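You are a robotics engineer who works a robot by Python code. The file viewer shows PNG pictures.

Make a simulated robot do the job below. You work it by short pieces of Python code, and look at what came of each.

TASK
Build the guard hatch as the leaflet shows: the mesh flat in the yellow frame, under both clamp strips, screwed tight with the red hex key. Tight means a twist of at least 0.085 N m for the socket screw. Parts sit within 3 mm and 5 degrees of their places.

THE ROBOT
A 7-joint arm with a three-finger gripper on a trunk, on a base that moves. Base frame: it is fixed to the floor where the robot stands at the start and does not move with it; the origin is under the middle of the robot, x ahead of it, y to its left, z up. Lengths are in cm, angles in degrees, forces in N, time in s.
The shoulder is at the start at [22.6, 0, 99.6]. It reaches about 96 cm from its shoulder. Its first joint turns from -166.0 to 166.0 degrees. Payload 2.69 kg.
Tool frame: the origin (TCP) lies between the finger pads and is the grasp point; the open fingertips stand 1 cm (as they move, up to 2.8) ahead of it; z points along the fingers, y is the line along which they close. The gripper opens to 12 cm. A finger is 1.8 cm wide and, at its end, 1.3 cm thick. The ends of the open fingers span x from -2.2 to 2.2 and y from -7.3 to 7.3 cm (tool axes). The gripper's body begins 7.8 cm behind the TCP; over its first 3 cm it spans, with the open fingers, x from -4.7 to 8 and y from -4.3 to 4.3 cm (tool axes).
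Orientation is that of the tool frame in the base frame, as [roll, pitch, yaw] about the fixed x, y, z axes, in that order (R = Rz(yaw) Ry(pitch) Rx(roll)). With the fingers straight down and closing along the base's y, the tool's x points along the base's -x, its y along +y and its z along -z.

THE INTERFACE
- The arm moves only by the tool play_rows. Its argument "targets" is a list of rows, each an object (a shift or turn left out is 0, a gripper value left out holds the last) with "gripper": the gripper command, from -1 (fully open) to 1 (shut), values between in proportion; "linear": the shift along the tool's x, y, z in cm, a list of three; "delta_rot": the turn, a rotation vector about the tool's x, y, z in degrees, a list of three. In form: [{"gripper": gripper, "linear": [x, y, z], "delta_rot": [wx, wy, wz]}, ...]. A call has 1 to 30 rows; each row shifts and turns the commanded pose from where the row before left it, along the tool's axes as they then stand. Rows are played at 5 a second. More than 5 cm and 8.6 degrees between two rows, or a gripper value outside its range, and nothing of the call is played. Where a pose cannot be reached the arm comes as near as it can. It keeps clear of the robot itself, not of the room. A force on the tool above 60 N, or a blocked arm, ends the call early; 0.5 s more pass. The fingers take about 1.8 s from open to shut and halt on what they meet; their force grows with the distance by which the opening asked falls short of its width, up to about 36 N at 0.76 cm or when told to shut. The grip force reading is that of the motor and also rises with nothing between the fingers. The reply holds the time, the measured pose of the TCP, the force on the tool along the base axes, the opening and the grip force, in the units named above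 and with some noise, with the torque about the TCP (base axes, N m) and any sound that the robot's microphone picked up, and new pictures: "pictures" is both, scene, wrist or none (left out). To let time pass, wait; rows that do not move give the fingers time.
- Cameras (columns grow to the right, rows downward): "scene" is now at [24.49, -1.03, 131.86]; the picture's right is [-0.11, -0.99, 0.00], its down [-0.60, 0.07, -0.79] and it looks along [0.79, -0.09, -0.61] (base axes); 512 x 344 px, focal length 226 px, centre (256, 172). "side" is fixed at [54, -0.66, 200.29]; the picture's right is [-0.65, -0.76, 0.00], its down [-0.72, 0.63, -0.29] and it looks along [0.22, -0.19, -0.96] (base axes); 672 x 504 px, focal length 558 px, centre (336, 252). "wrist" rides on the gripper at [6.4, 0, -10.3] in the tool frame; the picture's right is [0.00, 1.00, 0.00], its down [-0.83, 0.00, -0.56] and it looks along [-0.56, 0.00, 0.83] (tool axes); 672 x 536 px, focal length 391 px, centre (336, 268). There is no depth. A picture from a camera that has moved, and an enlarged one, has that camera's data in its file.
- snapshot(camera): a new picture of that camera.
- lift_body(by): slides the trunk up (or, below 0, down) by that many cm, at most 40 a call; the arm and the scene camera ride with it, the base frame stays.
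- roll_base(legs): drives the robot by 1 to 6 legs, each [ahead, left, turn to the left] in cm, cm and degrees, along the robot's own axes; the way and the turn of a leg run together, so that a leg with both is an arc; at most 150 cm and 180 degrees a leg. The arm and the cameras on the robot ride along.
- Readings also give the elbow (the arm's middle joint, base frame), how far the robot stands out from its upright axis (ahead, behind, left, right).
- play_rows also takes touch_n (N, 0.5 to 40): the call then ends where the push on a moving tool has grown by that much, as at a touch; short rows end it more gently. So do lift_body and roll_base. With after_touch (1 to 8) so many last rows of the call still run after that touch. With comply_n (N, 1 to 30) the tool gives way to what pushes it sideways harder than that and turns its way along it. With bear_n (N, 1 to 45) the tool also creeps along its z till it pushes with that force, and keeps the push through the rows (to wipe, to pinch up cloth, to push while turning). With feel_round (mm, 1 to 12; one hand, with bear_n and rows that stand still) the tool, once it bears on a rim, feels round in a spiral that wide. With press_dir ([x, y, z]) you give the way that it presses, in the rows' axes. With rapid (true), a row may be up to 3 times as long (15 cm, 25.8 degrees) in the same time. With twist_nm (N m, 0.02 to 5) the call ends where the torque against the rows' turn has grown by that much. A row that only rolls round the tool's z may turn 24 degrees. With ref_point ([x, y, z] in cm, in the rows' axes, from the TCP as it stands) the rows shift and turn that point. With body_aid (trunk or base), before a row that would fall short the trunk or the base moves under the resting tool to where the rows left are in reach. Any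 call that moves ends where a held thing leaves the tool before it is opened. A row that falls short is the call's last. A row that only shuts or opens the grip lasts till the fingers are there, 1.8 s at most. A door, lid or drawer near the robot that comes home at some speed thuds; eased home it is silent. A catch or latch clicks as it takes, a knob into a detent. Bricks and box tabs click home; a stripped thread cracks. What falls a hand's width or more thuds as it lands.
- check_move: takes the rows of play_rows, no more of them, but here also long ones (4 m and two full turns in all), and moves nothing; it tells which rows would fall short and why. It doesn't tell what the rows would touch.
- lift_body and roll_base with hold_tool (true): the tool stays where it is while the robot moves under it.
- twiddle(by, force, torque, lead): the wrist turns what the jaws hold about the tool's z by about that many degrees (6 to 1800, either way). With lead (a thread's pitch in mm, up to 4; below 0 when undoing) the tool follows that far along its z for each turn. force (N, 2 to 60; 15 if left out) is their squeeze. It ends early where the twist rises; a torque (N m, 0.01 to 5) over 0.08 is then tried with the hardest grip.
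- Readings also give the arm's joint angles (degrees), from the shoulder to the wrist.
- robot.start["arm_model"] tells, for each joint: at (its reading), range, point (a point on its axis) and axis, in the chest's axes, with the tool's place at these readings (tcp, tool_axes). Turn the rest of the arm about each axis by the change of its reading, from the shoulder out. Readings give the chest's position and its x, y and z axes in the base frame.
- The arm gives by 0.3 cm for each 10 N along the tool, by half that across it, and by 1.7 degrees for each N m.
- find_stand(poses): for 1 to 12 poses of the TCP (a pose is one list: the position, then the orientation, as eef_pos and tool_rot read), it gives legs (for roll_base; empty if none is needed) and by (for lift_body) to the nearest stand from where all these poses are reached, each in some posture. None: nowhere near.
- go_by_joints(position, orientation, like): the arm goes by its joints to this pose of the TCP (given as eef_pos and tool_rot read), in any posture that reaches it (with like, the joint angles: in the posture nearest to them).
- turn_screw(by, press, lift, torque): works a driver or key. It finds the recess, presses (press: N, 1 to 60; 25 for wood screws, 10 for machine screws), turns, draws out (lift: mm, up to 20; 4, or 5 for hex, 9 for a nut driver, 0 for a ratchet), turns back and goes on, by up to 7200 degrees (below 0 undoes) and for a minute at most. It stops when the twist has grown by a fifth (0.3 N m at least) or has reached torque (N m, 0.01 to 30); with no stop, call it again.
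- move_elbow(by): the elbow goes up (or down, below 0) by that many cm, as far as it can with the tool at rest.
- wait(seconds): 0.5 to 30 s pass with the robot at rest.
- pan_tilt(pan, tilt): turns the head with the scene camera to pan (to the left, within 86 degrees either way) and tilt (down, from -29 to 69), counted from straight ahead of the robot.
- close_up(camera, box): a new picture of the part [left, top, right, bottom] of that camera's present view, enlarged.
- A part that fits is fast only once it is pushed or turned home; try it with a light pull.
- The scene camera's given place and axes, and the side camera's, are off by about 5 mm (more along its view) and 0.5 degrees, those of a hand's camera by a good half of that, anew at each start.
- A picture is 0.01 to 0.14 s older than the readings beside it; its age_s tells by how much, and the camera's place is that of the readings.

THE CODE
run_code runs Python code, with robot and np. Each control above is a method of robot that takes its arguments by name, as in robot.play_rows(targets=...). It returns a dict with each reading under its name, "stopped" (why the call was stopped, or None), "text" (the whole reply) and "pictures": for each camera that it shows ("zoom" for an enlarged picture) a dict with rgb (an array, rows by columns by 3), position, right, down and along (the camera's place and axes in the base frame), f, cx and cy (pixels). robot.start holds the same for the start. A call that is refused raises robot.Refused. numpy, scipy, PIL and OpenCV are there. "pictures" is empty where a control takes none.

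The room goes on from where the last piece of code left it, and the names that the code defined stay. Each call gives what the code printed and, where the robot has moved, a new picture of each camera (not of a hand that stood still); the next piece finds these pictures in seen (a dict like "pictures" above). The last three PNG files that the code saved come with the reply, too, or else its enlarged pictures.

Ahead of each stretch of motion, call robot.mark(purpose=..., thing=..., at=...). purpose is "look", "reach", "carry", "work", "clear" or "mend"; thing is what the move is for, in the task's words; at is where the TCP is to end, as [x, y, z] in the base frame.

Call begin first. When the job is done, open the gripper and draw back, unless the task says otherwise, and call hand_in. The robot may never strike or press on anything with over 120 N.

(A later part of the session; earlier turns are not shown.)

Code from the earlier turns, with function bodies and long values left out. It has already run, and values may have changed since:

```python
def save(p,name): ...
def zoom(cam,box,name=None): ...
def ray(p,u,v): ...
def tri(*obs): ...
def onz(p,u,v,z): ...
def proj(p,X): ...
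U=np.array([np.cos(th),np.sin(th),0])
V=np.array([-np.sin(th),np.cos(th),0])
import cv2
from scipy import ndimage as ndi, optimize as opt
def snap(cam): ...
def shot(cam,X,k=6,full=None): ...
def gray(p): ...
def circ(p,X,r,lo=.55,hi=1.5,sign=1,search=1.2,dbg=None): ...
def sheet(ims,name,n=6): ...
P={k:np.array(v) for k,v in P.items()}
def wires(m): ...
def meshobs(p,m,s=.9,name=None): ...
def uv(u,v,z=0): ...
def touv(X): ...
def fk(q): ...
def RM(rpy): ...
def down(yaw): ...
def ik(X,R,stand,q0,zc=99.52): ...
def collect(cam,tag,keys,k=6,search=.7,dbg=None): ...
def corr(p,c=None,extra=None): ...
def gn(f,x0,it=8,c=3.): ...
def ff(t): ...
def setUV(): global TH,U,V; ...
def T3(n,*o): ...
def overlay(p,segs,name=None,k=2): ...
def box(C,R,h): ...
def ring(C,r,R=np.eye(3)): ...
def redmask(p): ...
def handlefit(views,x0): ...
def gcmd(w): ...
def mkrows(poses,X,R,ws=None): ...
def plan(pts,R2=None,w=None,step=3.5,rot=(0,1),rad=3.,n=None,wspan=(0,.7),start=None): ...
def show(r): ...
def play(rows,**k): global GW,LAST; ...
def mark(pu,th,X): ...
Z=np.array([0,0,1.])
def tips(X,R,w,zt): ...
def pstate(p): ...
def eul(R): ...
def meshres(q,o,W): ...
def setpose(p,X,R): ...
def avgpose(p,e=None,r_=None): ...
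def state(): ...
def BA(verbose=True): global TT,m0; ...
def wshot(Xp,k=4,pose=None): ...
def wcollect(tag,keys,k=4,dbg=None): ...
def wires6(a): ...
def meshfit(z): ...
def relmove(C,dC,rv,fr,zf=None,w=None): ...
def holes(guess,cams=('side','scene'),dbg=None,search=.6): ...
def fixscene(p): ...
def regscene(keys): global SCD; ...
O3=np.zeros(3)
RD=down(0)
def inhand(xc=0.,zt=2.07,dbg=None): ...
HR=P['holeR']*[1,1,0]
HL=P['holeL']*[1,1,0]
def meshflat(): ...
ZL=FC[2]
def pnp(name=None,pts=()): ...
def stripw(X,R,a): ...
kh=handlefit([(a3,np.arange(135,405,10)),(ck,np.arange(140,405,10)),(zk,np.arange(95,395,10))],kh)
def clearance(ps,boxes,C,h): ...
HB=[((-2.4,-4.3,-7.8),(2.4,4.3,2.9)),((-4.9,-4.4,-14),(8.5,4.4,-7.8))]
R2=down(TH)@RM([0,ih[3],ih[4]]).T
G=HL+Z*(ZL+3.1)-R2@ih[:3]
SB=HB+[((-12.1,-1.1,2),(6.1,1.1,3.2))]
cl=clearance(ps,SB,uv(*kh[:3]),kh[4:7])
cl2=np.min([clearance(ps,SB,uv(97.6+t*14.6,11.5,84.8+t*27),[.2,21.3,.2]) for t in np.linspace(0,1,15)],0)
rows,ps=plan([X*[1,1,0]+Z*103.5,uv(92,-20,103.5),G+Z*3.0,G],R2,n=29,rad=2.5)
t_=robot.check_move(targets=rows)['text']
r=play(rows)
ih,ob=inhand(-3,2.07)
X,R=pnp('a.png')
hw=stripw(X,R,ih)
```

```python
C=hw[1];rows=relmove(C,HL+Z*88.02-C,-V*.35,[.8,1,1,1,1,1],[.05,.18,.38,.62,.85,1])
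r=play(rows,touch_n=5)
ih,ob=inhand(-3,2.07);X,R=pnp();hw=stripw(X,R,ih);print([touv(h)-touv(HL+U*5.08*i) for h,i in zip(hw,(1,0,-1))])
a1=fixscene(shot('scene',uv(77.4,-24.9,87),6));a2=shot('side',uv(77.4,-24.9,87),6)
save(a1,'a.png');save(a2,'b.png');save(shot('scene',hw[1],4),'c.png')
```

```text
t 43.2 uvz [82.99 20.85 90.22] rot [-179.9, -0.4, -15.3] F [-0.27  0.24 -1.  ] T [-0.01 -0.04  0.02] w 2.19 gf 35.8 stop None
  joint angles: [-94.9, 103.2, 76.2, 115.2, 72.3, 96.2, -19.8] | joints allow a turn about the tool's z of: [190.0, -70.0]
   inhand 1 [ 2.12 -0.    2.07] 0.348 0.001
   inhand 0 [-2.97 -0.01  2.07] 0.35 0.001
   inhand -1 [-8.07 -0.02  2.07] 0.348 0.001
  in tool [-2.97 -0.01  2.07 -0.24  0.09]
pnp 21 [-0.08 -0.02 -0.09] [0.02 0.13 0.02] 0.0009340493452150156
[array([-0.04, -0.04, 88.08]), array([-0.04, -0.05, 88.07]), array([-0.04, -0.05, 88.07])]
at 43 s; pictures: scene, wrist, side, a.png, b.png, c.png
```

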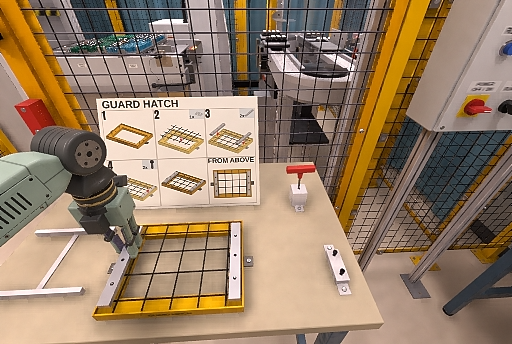

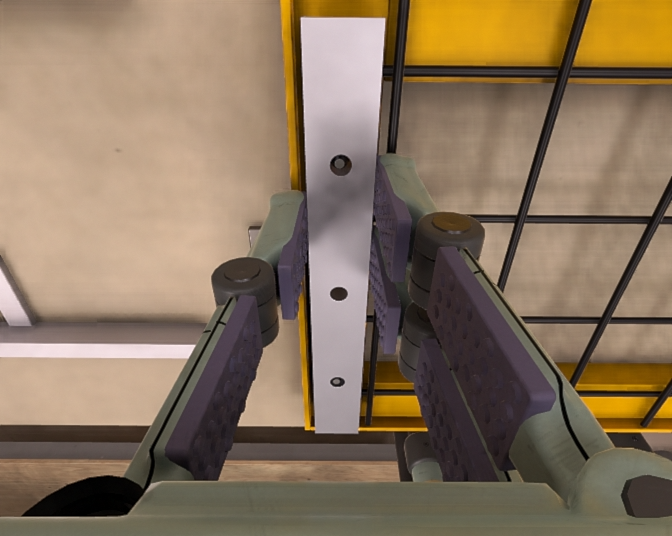

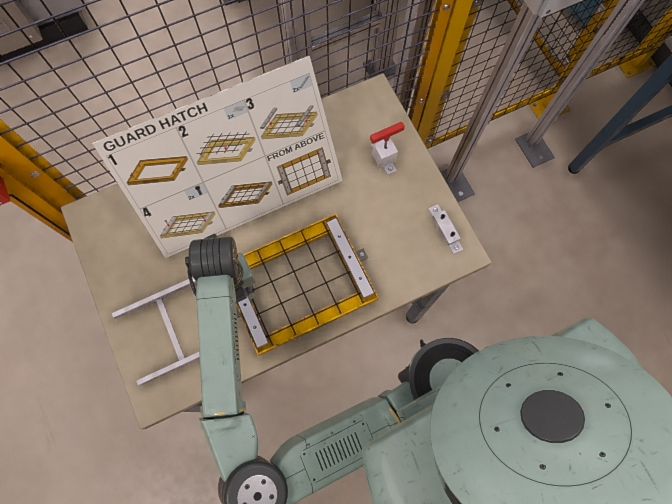

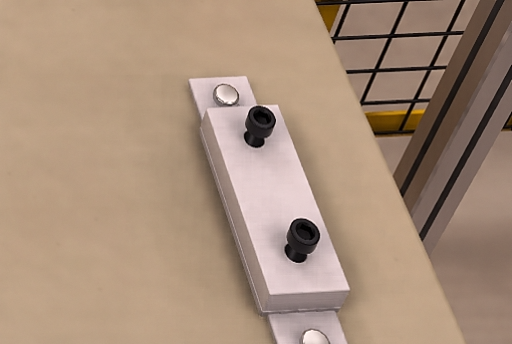

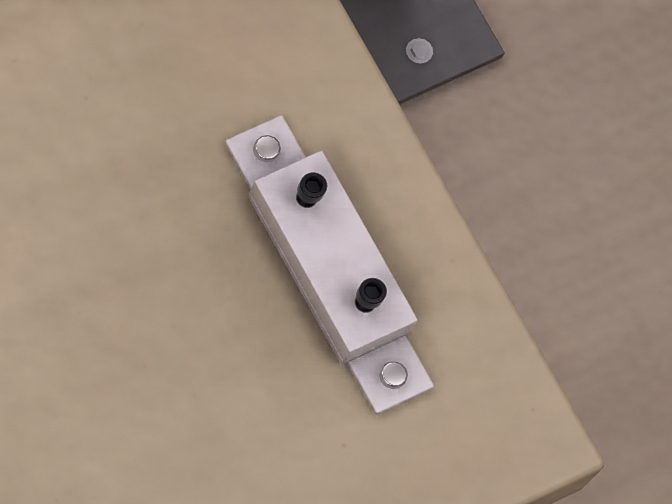

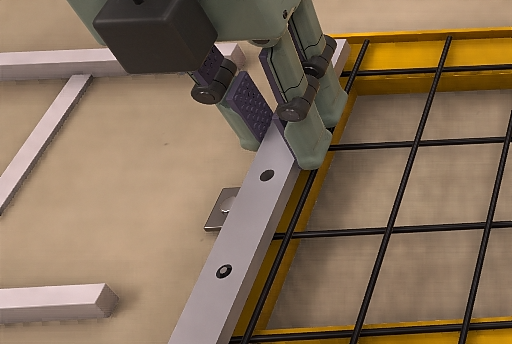

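```python
mark('clear','clamp strip',X+Z*4)
r=play([{'gripper':gcmd(3.1)}])
X,R=pnp()
for i in (0,):
    G=HL+U*5.08*i+Z*87.71;H=holes([G],search=.3);p=corr(wshot(G,4,(X,R)));c,r_,e=circ(p,G,.34,search=.3);SHL=tri((p,*c),*H[0])[0];print('centre hole',touv(SHL)-touv(HL),r_,e)
H=holes([HR+Z*87.71],search=.3);SHR=tri(*H[0])[0];print(touv(SHR)-touv(HR))
def sdcyl(Q,C,ax,r,h0,h1,rr=.0):
    d=Q-C;z=d@ax;rho=np.linalg.norm(d-z[...,None]*ax,axis=-1);a=rho-r+rr;b=np.abs(z-(h0+h1)/2)-(h1-h0)/2+rr
    return np.minimum(np.maximum(a,b),0)+np.hypot(np.maximum(a,0),np.maximum(b,0))-rr
def darkcontour(p,Xs,thr=None):
    g=cv2.resize(gray(p),None,fx=4,fy=4,interpolation=cv2.INTER_CUBIC);c=(proj(p,Xs)*4).astype(int);thr=thr or 100
    l,n=ndi.label(ndi.binary_fill_holes(g<thr));m=(l==l[c[1],c[0]]).astype('uint8');cs_,_=cv2.findContours(m,cv2.RETR_EXTERNAL,cv2.CHAIN_APPROX_NONE)
    e=(max(cs_,key=len)[:,0]+.5)/4;return e[::max(1,len(e)//120)]
def raysamples(p,E,Xs,span=2.2):
    d=p['along']+np.outer((E[:,0]-p['cx'])/p['f'],p['right'])+np.outer((E[:,1]-p['cy'])/p['f'],p['down']);d/=np.linalg.norm(d,axis=1)[:,None]
    t=(d@(Xs-p['position']))[:,None]+np.linspace(-span,span,221);return p['position']+d[:,None]*t[...,None]
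def axv(a,b): v=Z+U*np.radians(a)+V*np.radians(b);return v/np.linalg.norm(v)
def screwfit(views,T,thr=100,free=False,zmin=None):
    Qs=[]
    for p in views:
        Q=raysamples(p,darkcontour(p,T-Z*.3,thr),T);d=sdcyl(Q,T,Z,.5,-.6,0).min(1);d2=sdcyl(Q,T,Z,.38,-1.6,-.9).min(1);Qs.append(Q[(np.abs(d)<.15)&(d2>.03)])
    Q=np.concatenate(Qs)
    s=gn(lambda a:np.r_[sdcyl(Q,uv(*a[:3]),Z,a[3],-a[4],0,.08).min(1)/.01,(a[3]-.5)/(.1 if free else .01),(a[4]-.6)/(.1 if free else .01)],list(touv(T))+[.5,.6]);print('screw',s.x,len(Q),np.median(np.abs(s.fun))*.01);return uv(*s.x[:3])
SCR=[screwfit([corr(a1),corr(a2)],T3('s',(a1,u1,v1),(a2,u2,v2)),free=True) for u1,v1,u2,v2 in((262,117,313,185),(304.5,231,372,290.5))]
T3('rackNR',(a1,350,290),(a2,417,319));T3('rackNL',(a1,269,293),(a2,349,352));T3('rackFL',(a1,206,106),(a2,255,180));T3('rackFR',(a1,277,104),(a2,322,151))
def sring(T,ax=Z,L=1.5): return [ring(T,.5),ring(T-ax*.6,.5),ring(T-ax*L,.3)]
overlay(a1,sring(SCR[0])+sring(SCR[1]),'a.png',3);save(shot('scene',hw[1],3),'c.png')
```

```text
t 43.8 uvz [83.   20.84 90.18] rot [-179.9, -0.4, -15.3] F [-0.43  0.81 -0.2 ] T [-0.02 -0.04 -0.03] w 3.04 gf 0.1 stop None
  mean force: [0.03, -0.11, -0.74] | joint angles: [-94.9, 103.2, 76.2, 115.2, 72.3, 96.1, -19.8] | joints allow a turn about the tool's z of: [190.0, -70.0]
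pnp 19 [-0.07 -0.02 -0.11] [ 0.02  0.14 -0.01] 0.0012739272222734854
   side [79.96 20.91 87.71] 0.34 0.002 True
   scene [79.98 20.89 87.71] 0.345 0.002 True
centre hole [-0.01 -0.03 87.71] 0.3492020620165375 0.0008411263872445673
   side [80.   -2.86 87.71] 0.34 0.002 True
   scene [80.03 -2.87 87.71] 0.347 0.002 True
[ 0.02  0.   87.74]
s [ 79.65 -24.95  87.83] [0.02 0.02]
screw [ 79.67 -24.97  87.85   0.47   0.73] 165 0.00383723601319913
s [ 75.26 -24.93  87.85] [0.01 0.01]
screw [ 75.27 -24.96  87.87   0.47   0.71] 168 0.004177187146118713
rackNR [ 73.95 -26.41  86.26] [0.01 0.01]
rackNL [ 73.85 -23.51  86.57] [0. 0.]
rackFL [ 81.03 -23.56  86.55] [0. 0.]
rackFR [ 80.98 -26.29  86.53] [0. 0.]
at 44 s; pictures: scene, wrist, side, a.png, c.png
```

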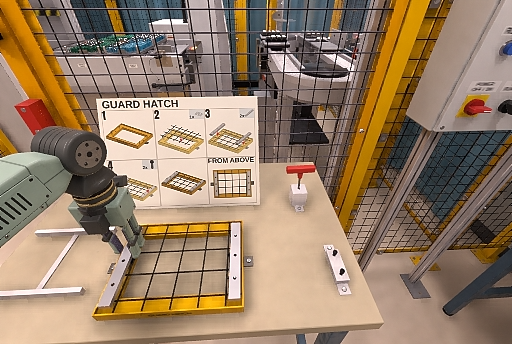

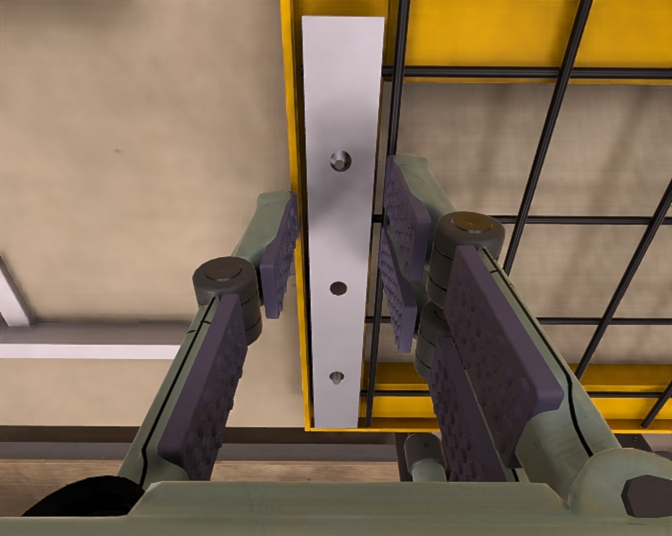

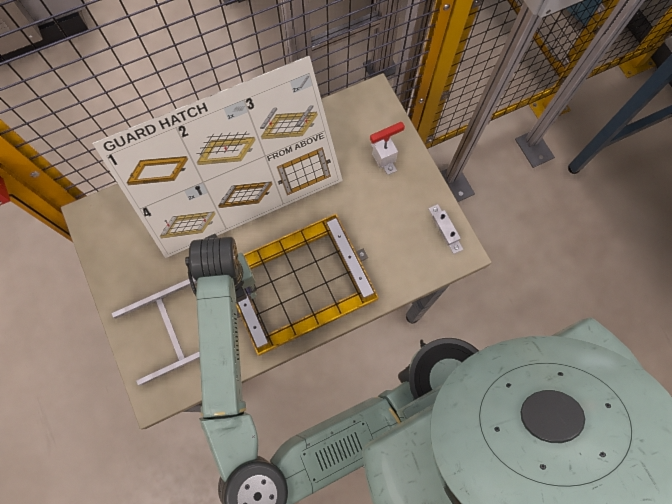

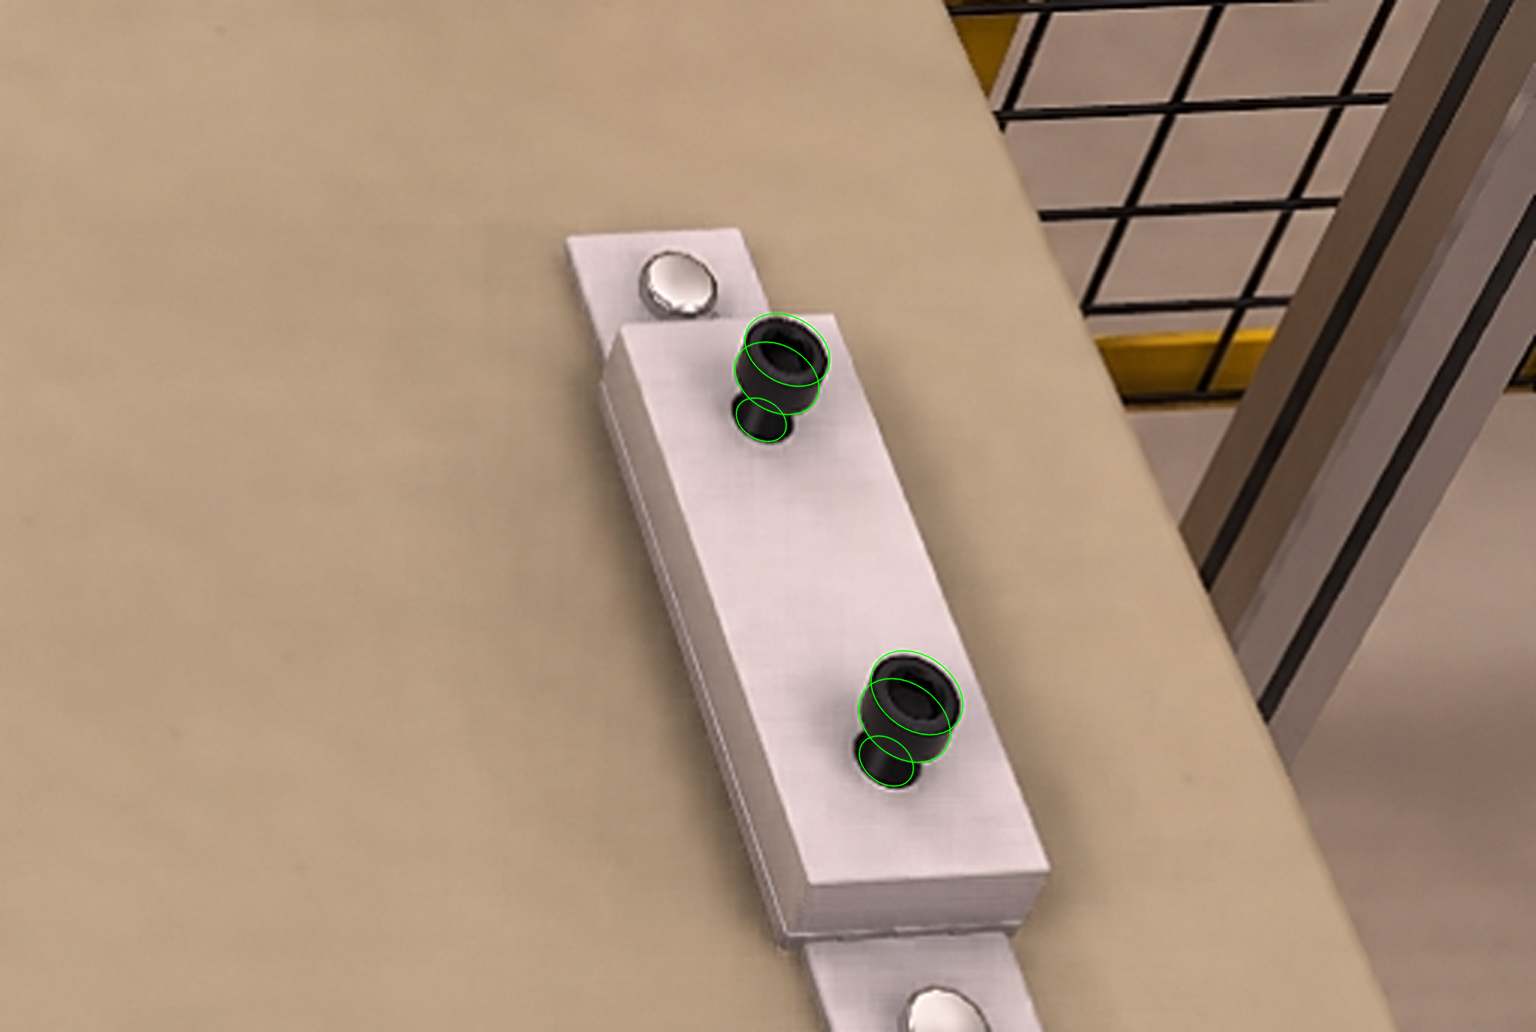

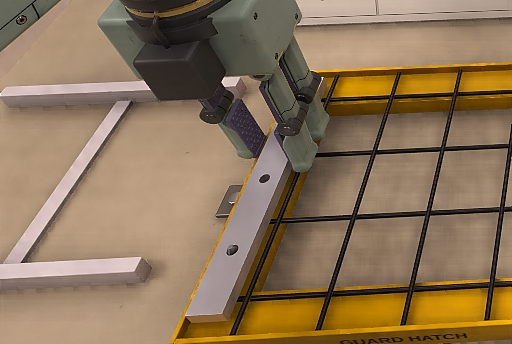

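```python
X,R=state();SA=SCR[0]*[1,1,0]
rows,ps=plan([X*[1,1,0]+Z*95,SA+Z*95,SA+Z*91.2],down(TH),w=2.4,step=3.4,rad=2.2,wspan=(.3,.7))
mark('reach','socket screw',SA+Z*89.55)
r=play(rows)
X,R=state();print(touv(X),eul(R))
pw=wshot(SCR[0],6,(X,R));overlay(pw,sring(SCR[0],L=1.28),'a.png')
pw2=wshot(SCR[1],6,(X,R));overlay(pw2,sring(SCR[1],L=1.28),'b.png')
```

```text
t 48.2 uvz [ 79.54 -24.88  91.11] rot [180.0, 0.3, -15.7] F [-0.19 -0.05 -0.3 ] T [ 0.02  0.04 -0.02] w 2.45 gf 0.0 stop None
  joint angles: [-31.6, 109.0, 73.3, 126.1, 64.7, 91.5, -94.1] | joints allow a turn about the tool's z of: [270.0, -80.0]
[ 79.49 -24.91  91.17] [179.96   0.24 -15.7 ]
at 48 s; pictures: scene, wrist, side, a.png, b.png
```

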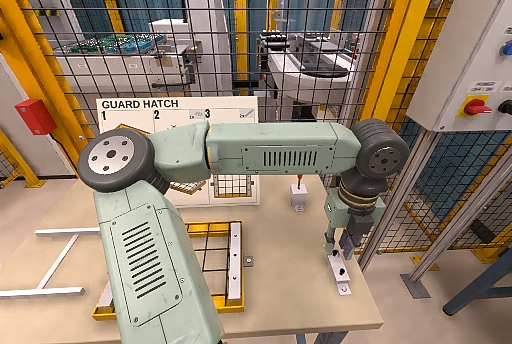

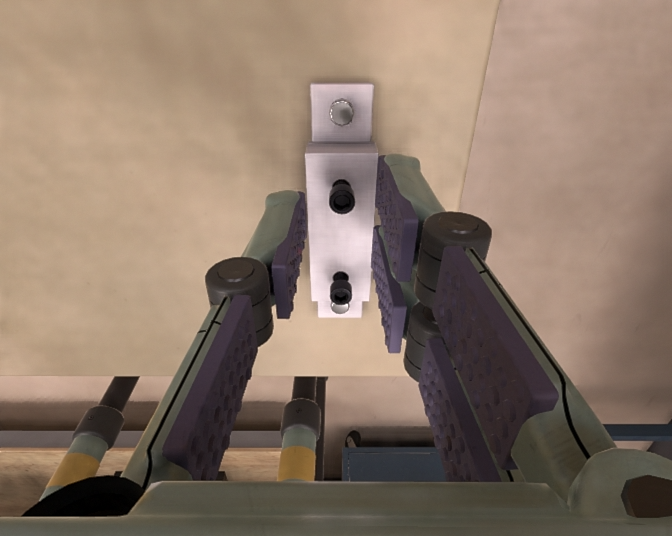

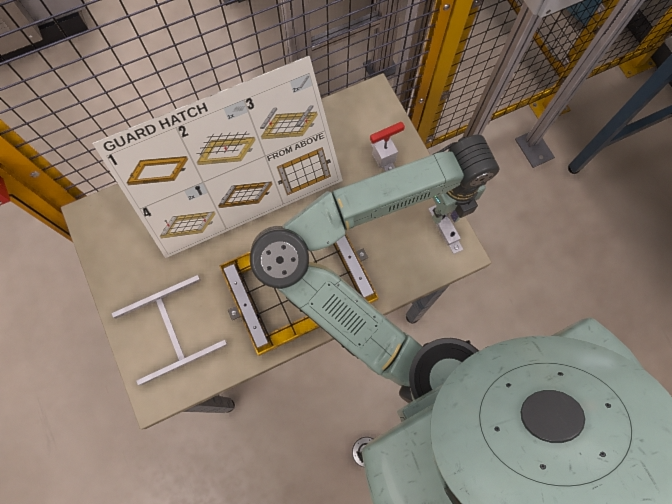

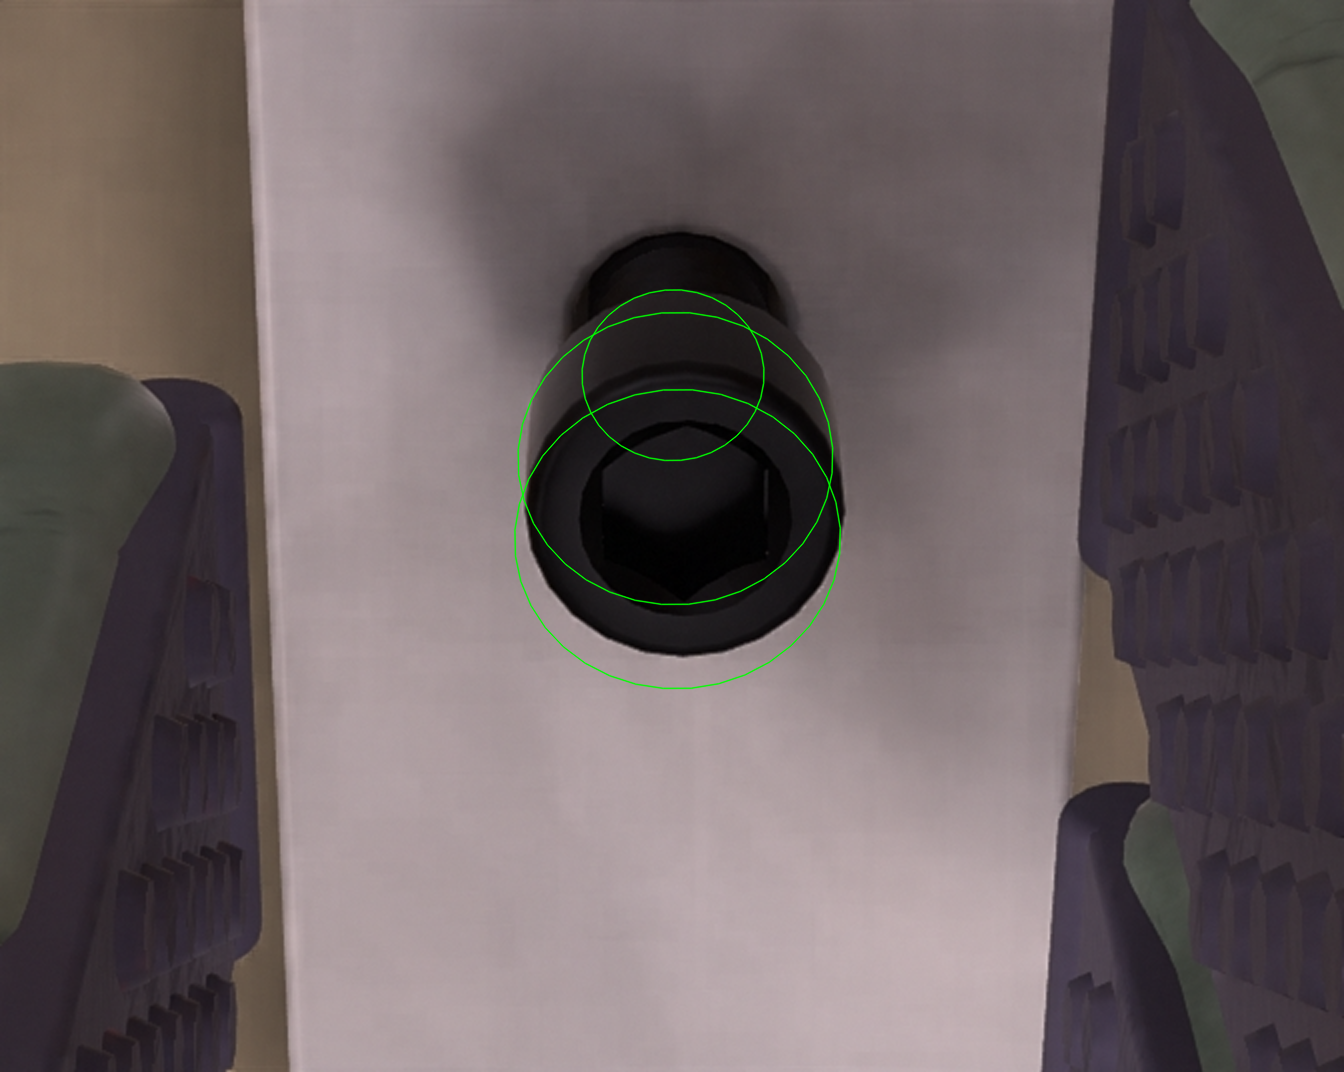

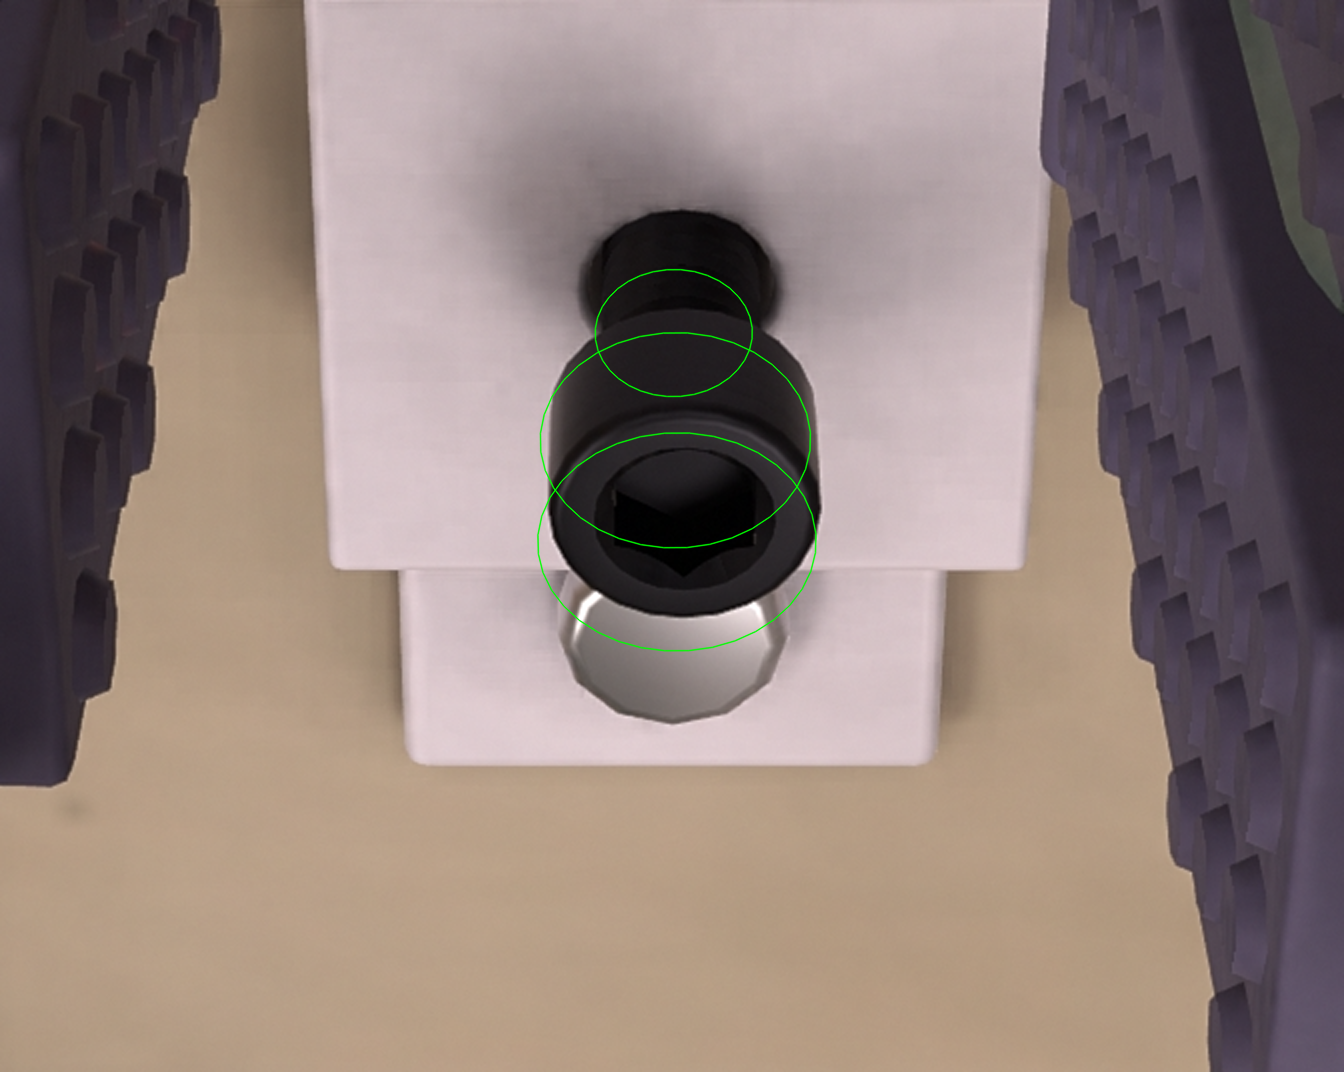

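```python
def locate(X,R,obs):
    s=gn(lambda a:np.r_[np.concatenate([(proj(corr(setpose(p,X+a,R)),Q)-np.array(c))/1.5 for p,c,Q in obs]),a/.08],np.zeros(3));print('locate',touv(s.x),s.fun);return X+s.x
Xt=locate(X,R,[(pw,(342.5,257.5),SCR[0]),(pw2,(342.5,260),SCR[1])]);print(touv(Xt))
G=SCR[0]+V*.1+Z*1.68
r=play(relmove(X,G-Xt,-V*.1,[.8,1,1],[.3,.75,1]),touch_n=5)
ph=wshot(RD@np.array([0,0,2.]),5,(O3,RD));overlay(ph,sring(RD@np.array([0,.1,1.68]),L=1.28),'a.png')
q=corr(ph);E=darkcontour(q,RD@np.array([0,.1,1.9]),60);print(E.min(0),E.max(0),proj(q,np.array(ring(RD@np.array([0,.1,1.68]),.48))).max(0))
```

```text
locate [-0.07  0.03  0.05] [ 0.26  0.01 -0.35  0.12 -0.72  0.53  0.63]
[ 79.43 -24.88  91.22]
t 49.4 uvz [ 79.7  -24.96  89.54] rot [-180.0, 0.2, -15.8] F [-1.31 -0.15  0.5 ] T [-0.03  0.    0.04] w 2.45 gf 0.1 stop None
  joint angles: [-31.5, 108.1, 75.6, 127.0, 66.8, 90.1, -94.2] | joints allow a turn about the tool's z of: [270.0, -80.0]
[280.38 144.62] [426.12 355.38] [428.72 357.5 ]
at 49 s; pictures: scene, wrist, side, a.png
```

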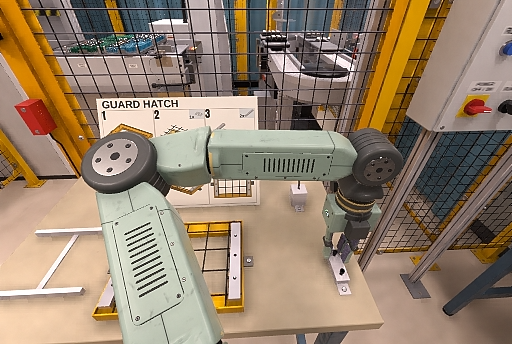

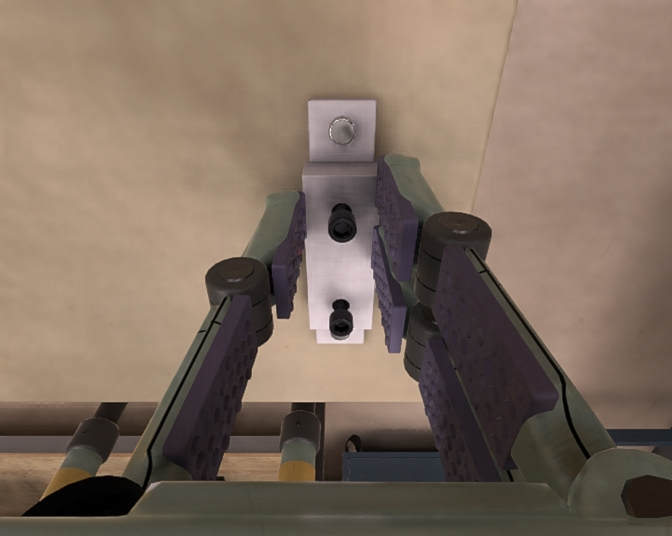

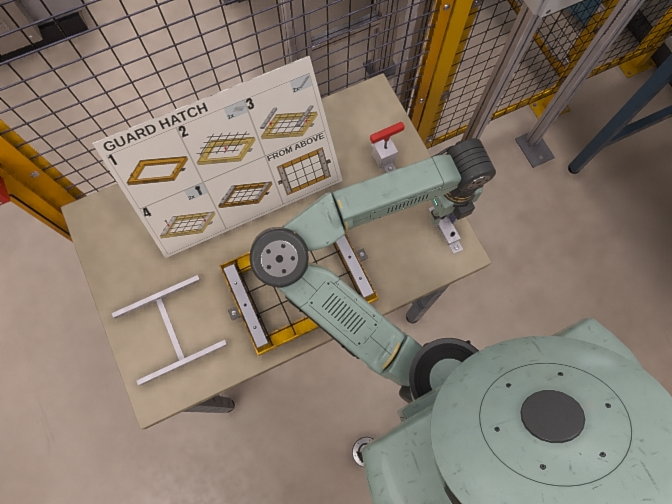

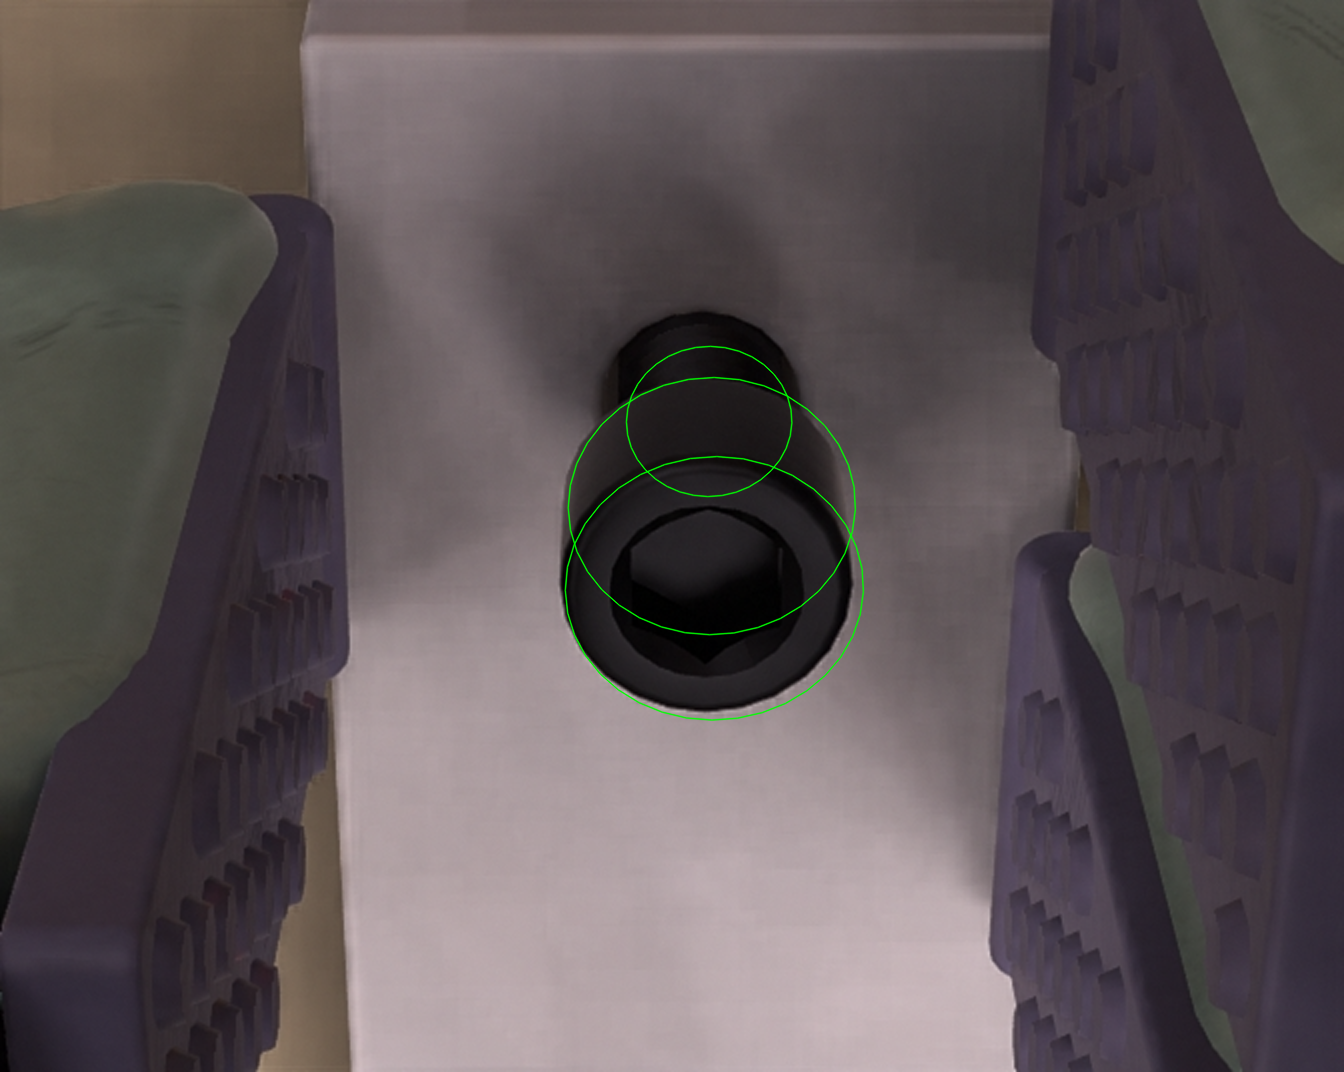

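```python
r=play([{'gripper':gcmd(.4)}])
ph=wshot(RD@np.array([0,0,2.]),5,(O3,RD));overlay(ph,sring(RD@np.array([0,.1,1.68]),L=1.28),'a.png')
save(shot('scene',SCR[0],6),'b.png')
```

```text
t 50.1 uvz [ 79.7  -24.96  89.54] rot [-180.0, 0.2, -15.8] F [-0.7  -0.09 -0.1 ] T [-0.04 -0.02  0.01] w 0.66 gf 11.9 stop None
  mean force: [-0.08, 0.33, 0.13] | joint angles: [-31.5, 108.1, 75.6, 127.0, 66.8, 90.1, -94.2] | joints allow a turn about the tool's z of: [270.0, -80.0]
at 50 s; pictures: scene, wrist, side, a.png, b.png
```

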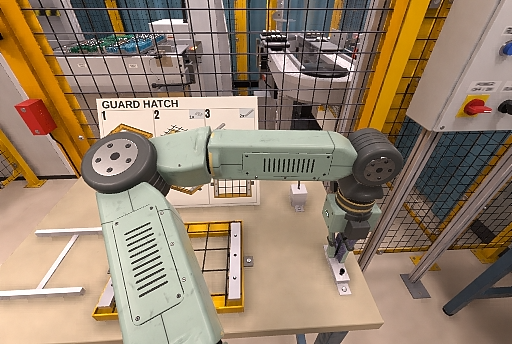

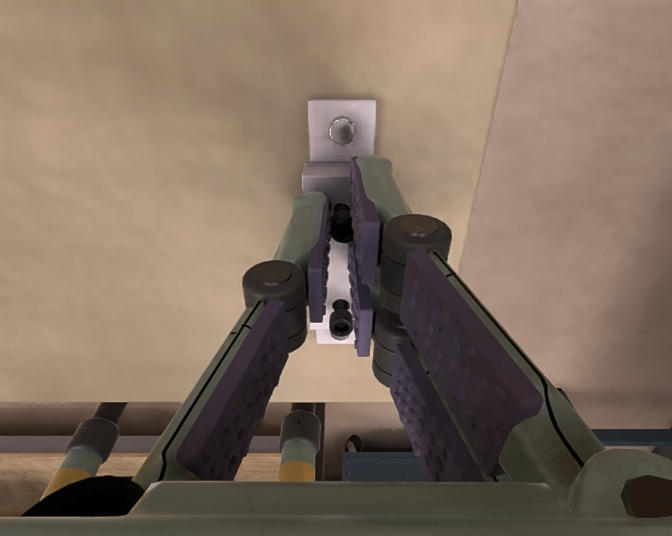

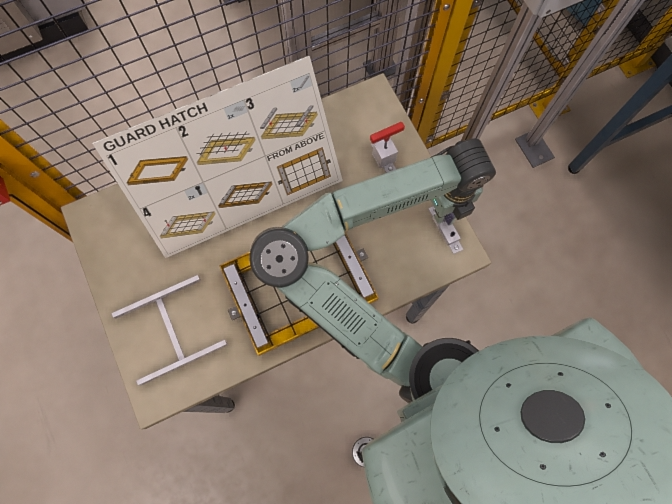

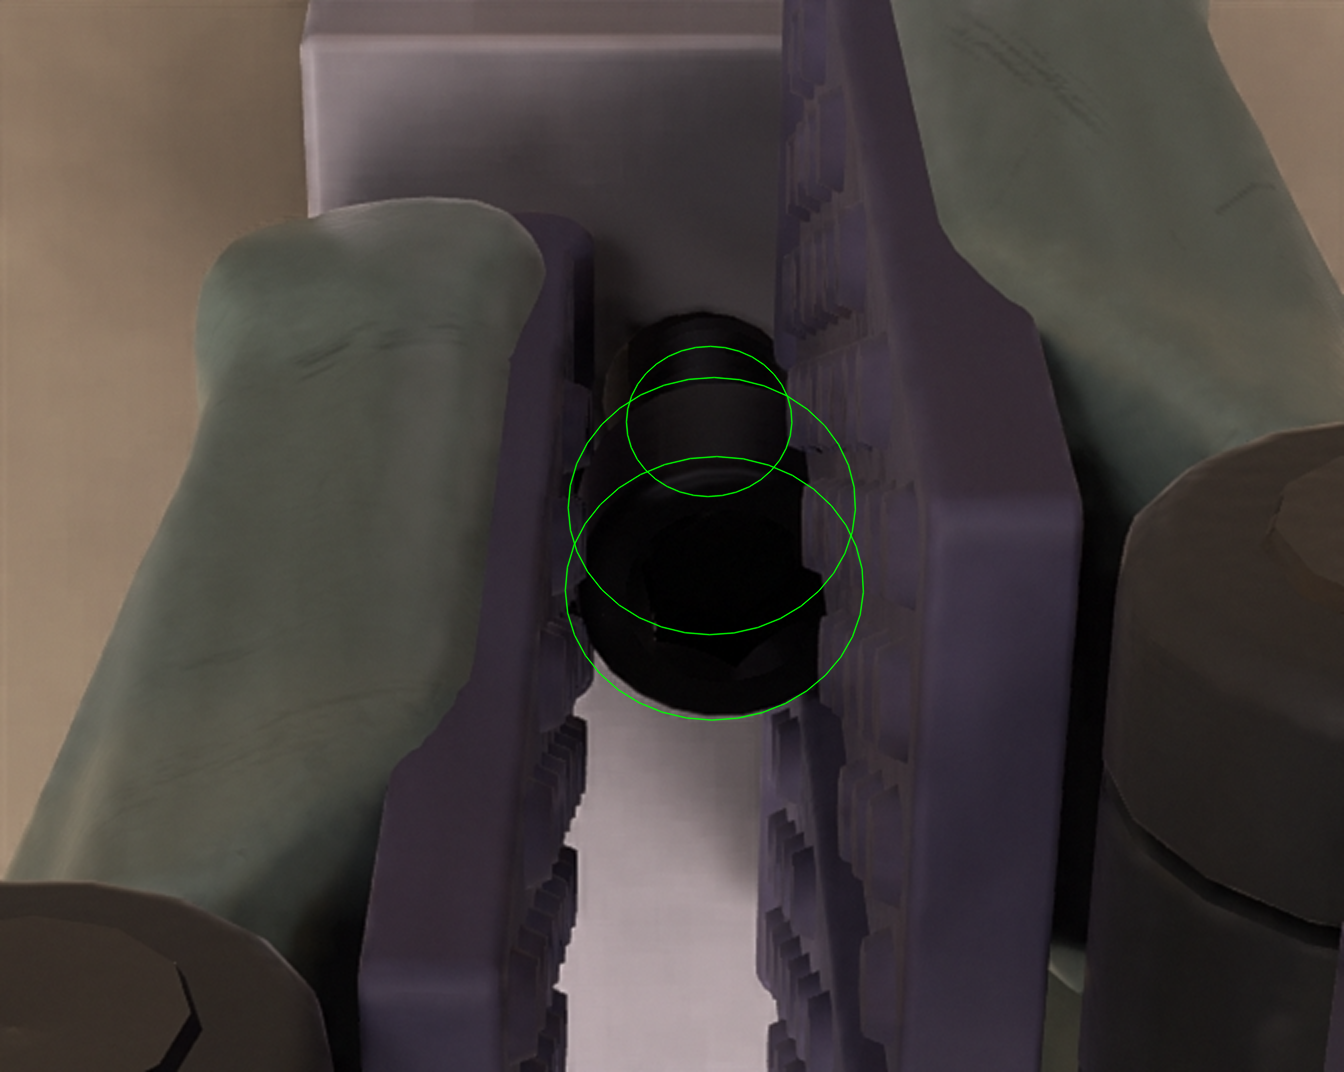

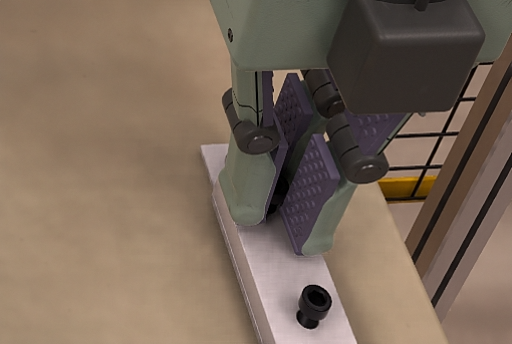

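```python
X,R=state();G=SHL*[1,1,0]+V*.14
rows,ps=plan([X*[1,1,0]+Z*95.5,G+Z*95.5,G+Z*92.9],down(TH),step=3.2,rad=2.2)
mark('carry','socket screw',G+Z*91)
r=play(rows)
X,R=pnp();print(touv(X),eul(R))
ph=wshot(X+R@np.array([0,0,3.6]),5,(X,R));save(ph,'a.png')
pc=fixscene(shot('scene',X-Z*4,6));save(pc,'b.png');pd=shot('side',X-Z*4,6);save(pd,'c.png')
```

```text
t 54.7 uvz [79.75 21.06 92.96] rot [-179.9, 0.1, -15.3] F [-0.56  0.16 -0.6 ] T [ 0.05 -0.02  0.02] w 0.66 gf 11.5 stop None
  joint angles: [-99.9, 105.7, 72.6, 117.4, 68.0, 97.7, -18.4] | joints allow a turn about the tool's z of: [190.0, -40.0]
pnp 22 [ 0.01 -0.06 -0.07] [0.02 0.09 0.08] 0.001887115011477869
[79.76 21.02 92.84] [-179.93    0.16  -15.19]
at 55 s; pictures: scene, wrist, side, a.png, b.png, c.png
```

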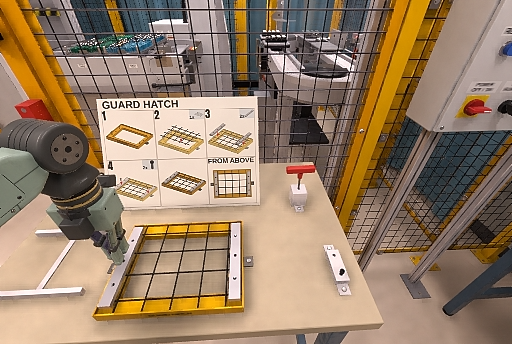

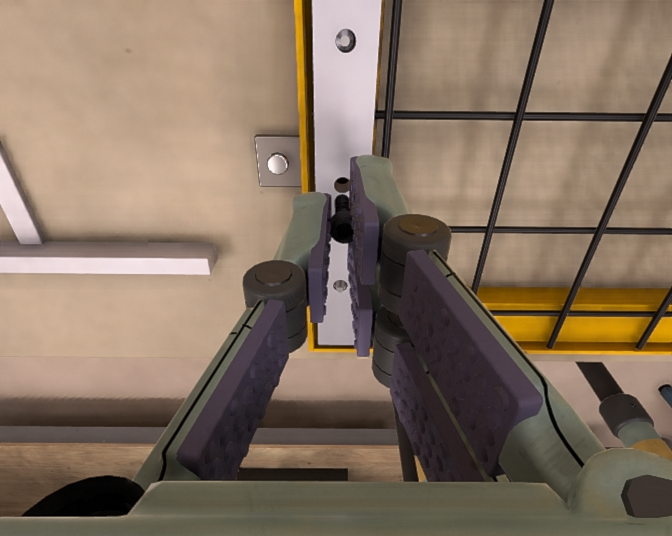

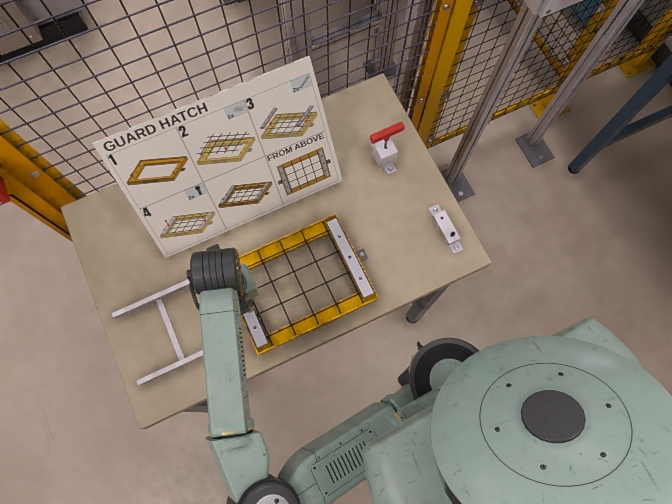

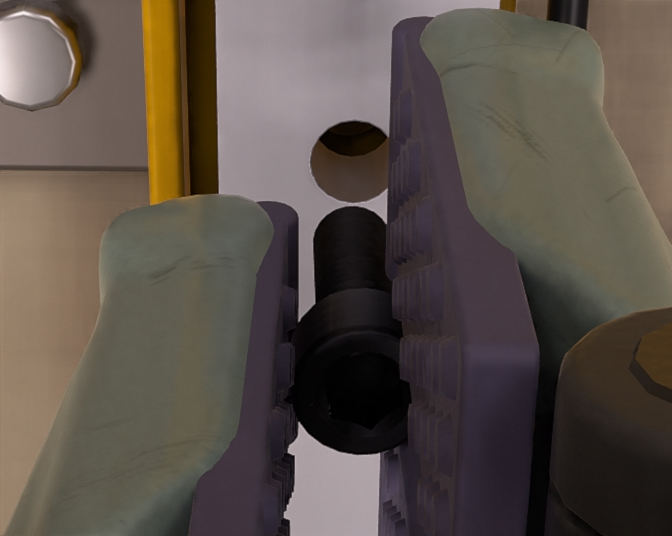

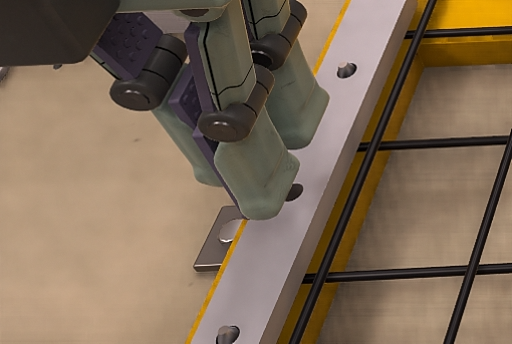

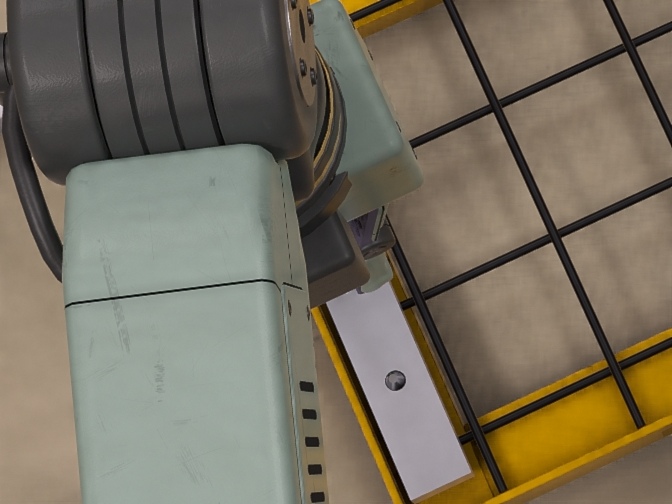

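```python
pt=corr(setpose(ph,O3,RD))
for z in (4.0,4.1,4.2,4.3,4.4,4.5,4.7): print(z,'far edge',RD.T@onz(pt,352,206.3,-z),'left edge',RD.T@onz(pt,313.5,245,-z))
print('head top near edge',RD.T@onz(pt,366,454,-1.72),'head bottom far edge',RD.T@onz(pt,364,288.5,-2.3),'left',RD.T@onz(pt,315,300,-2.9))
print('hole',touv(onz(corr(ph),350.8,161.3,87.71)),touv(SHL),touv(P['holeL']))
g=np.clip(ph['rgb'].astype(float)/255,0,1)**.5*255;q=dict(ph);q['rgb']=g.astype('uint8')
overlay(q,[ring(X+R@np.array([0,.18,1.68]),.49),ring(X+R@np.array([0,.17,2.28]),.49),ring(X+R@np.array([0,.11,4.28]),.3),ring(SHL,.35),ring(P['holeL'],.35)],'a.png')
```

```text
4.0 far edge [0.33 0.09 4.  ] left edge [ 0.01 -0.2   4.  ]
4.1 far edge [0.29 0.09 4.1 ] left edge [-0.03 -0.2   4.1 ]
4.2 far edge [0.25 0.09 4.2 ] left edge [-0.08 -0.2   4.2 ]
4.3 far edge [0.2 0.1 4.3] left edge [-0.12 -0.2   4.3 ]
4.4 far edge [0.16 0.1  4.4 ] left edge [-0.17 -0.2   4.4 ]
4.5 far edge [0.12 0.1  4.5 ] left edge [-0.21 -0.2   4.5 ]
4.7 far edge [0.03 0.1  4.7 ] left edge [-0.3 -0.2  4.7]
head top near edge [-0.51  0.17  1.72] head bottom far edge [0.46 0.15 2.3 ] left [ 0.08 -0.19  2.9 ]
hole [79.98 20.93 87.71] [79.98 20.9  87.71] [79.98 20.93 86.4 ]
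at 55 s; pictures: a.png
```

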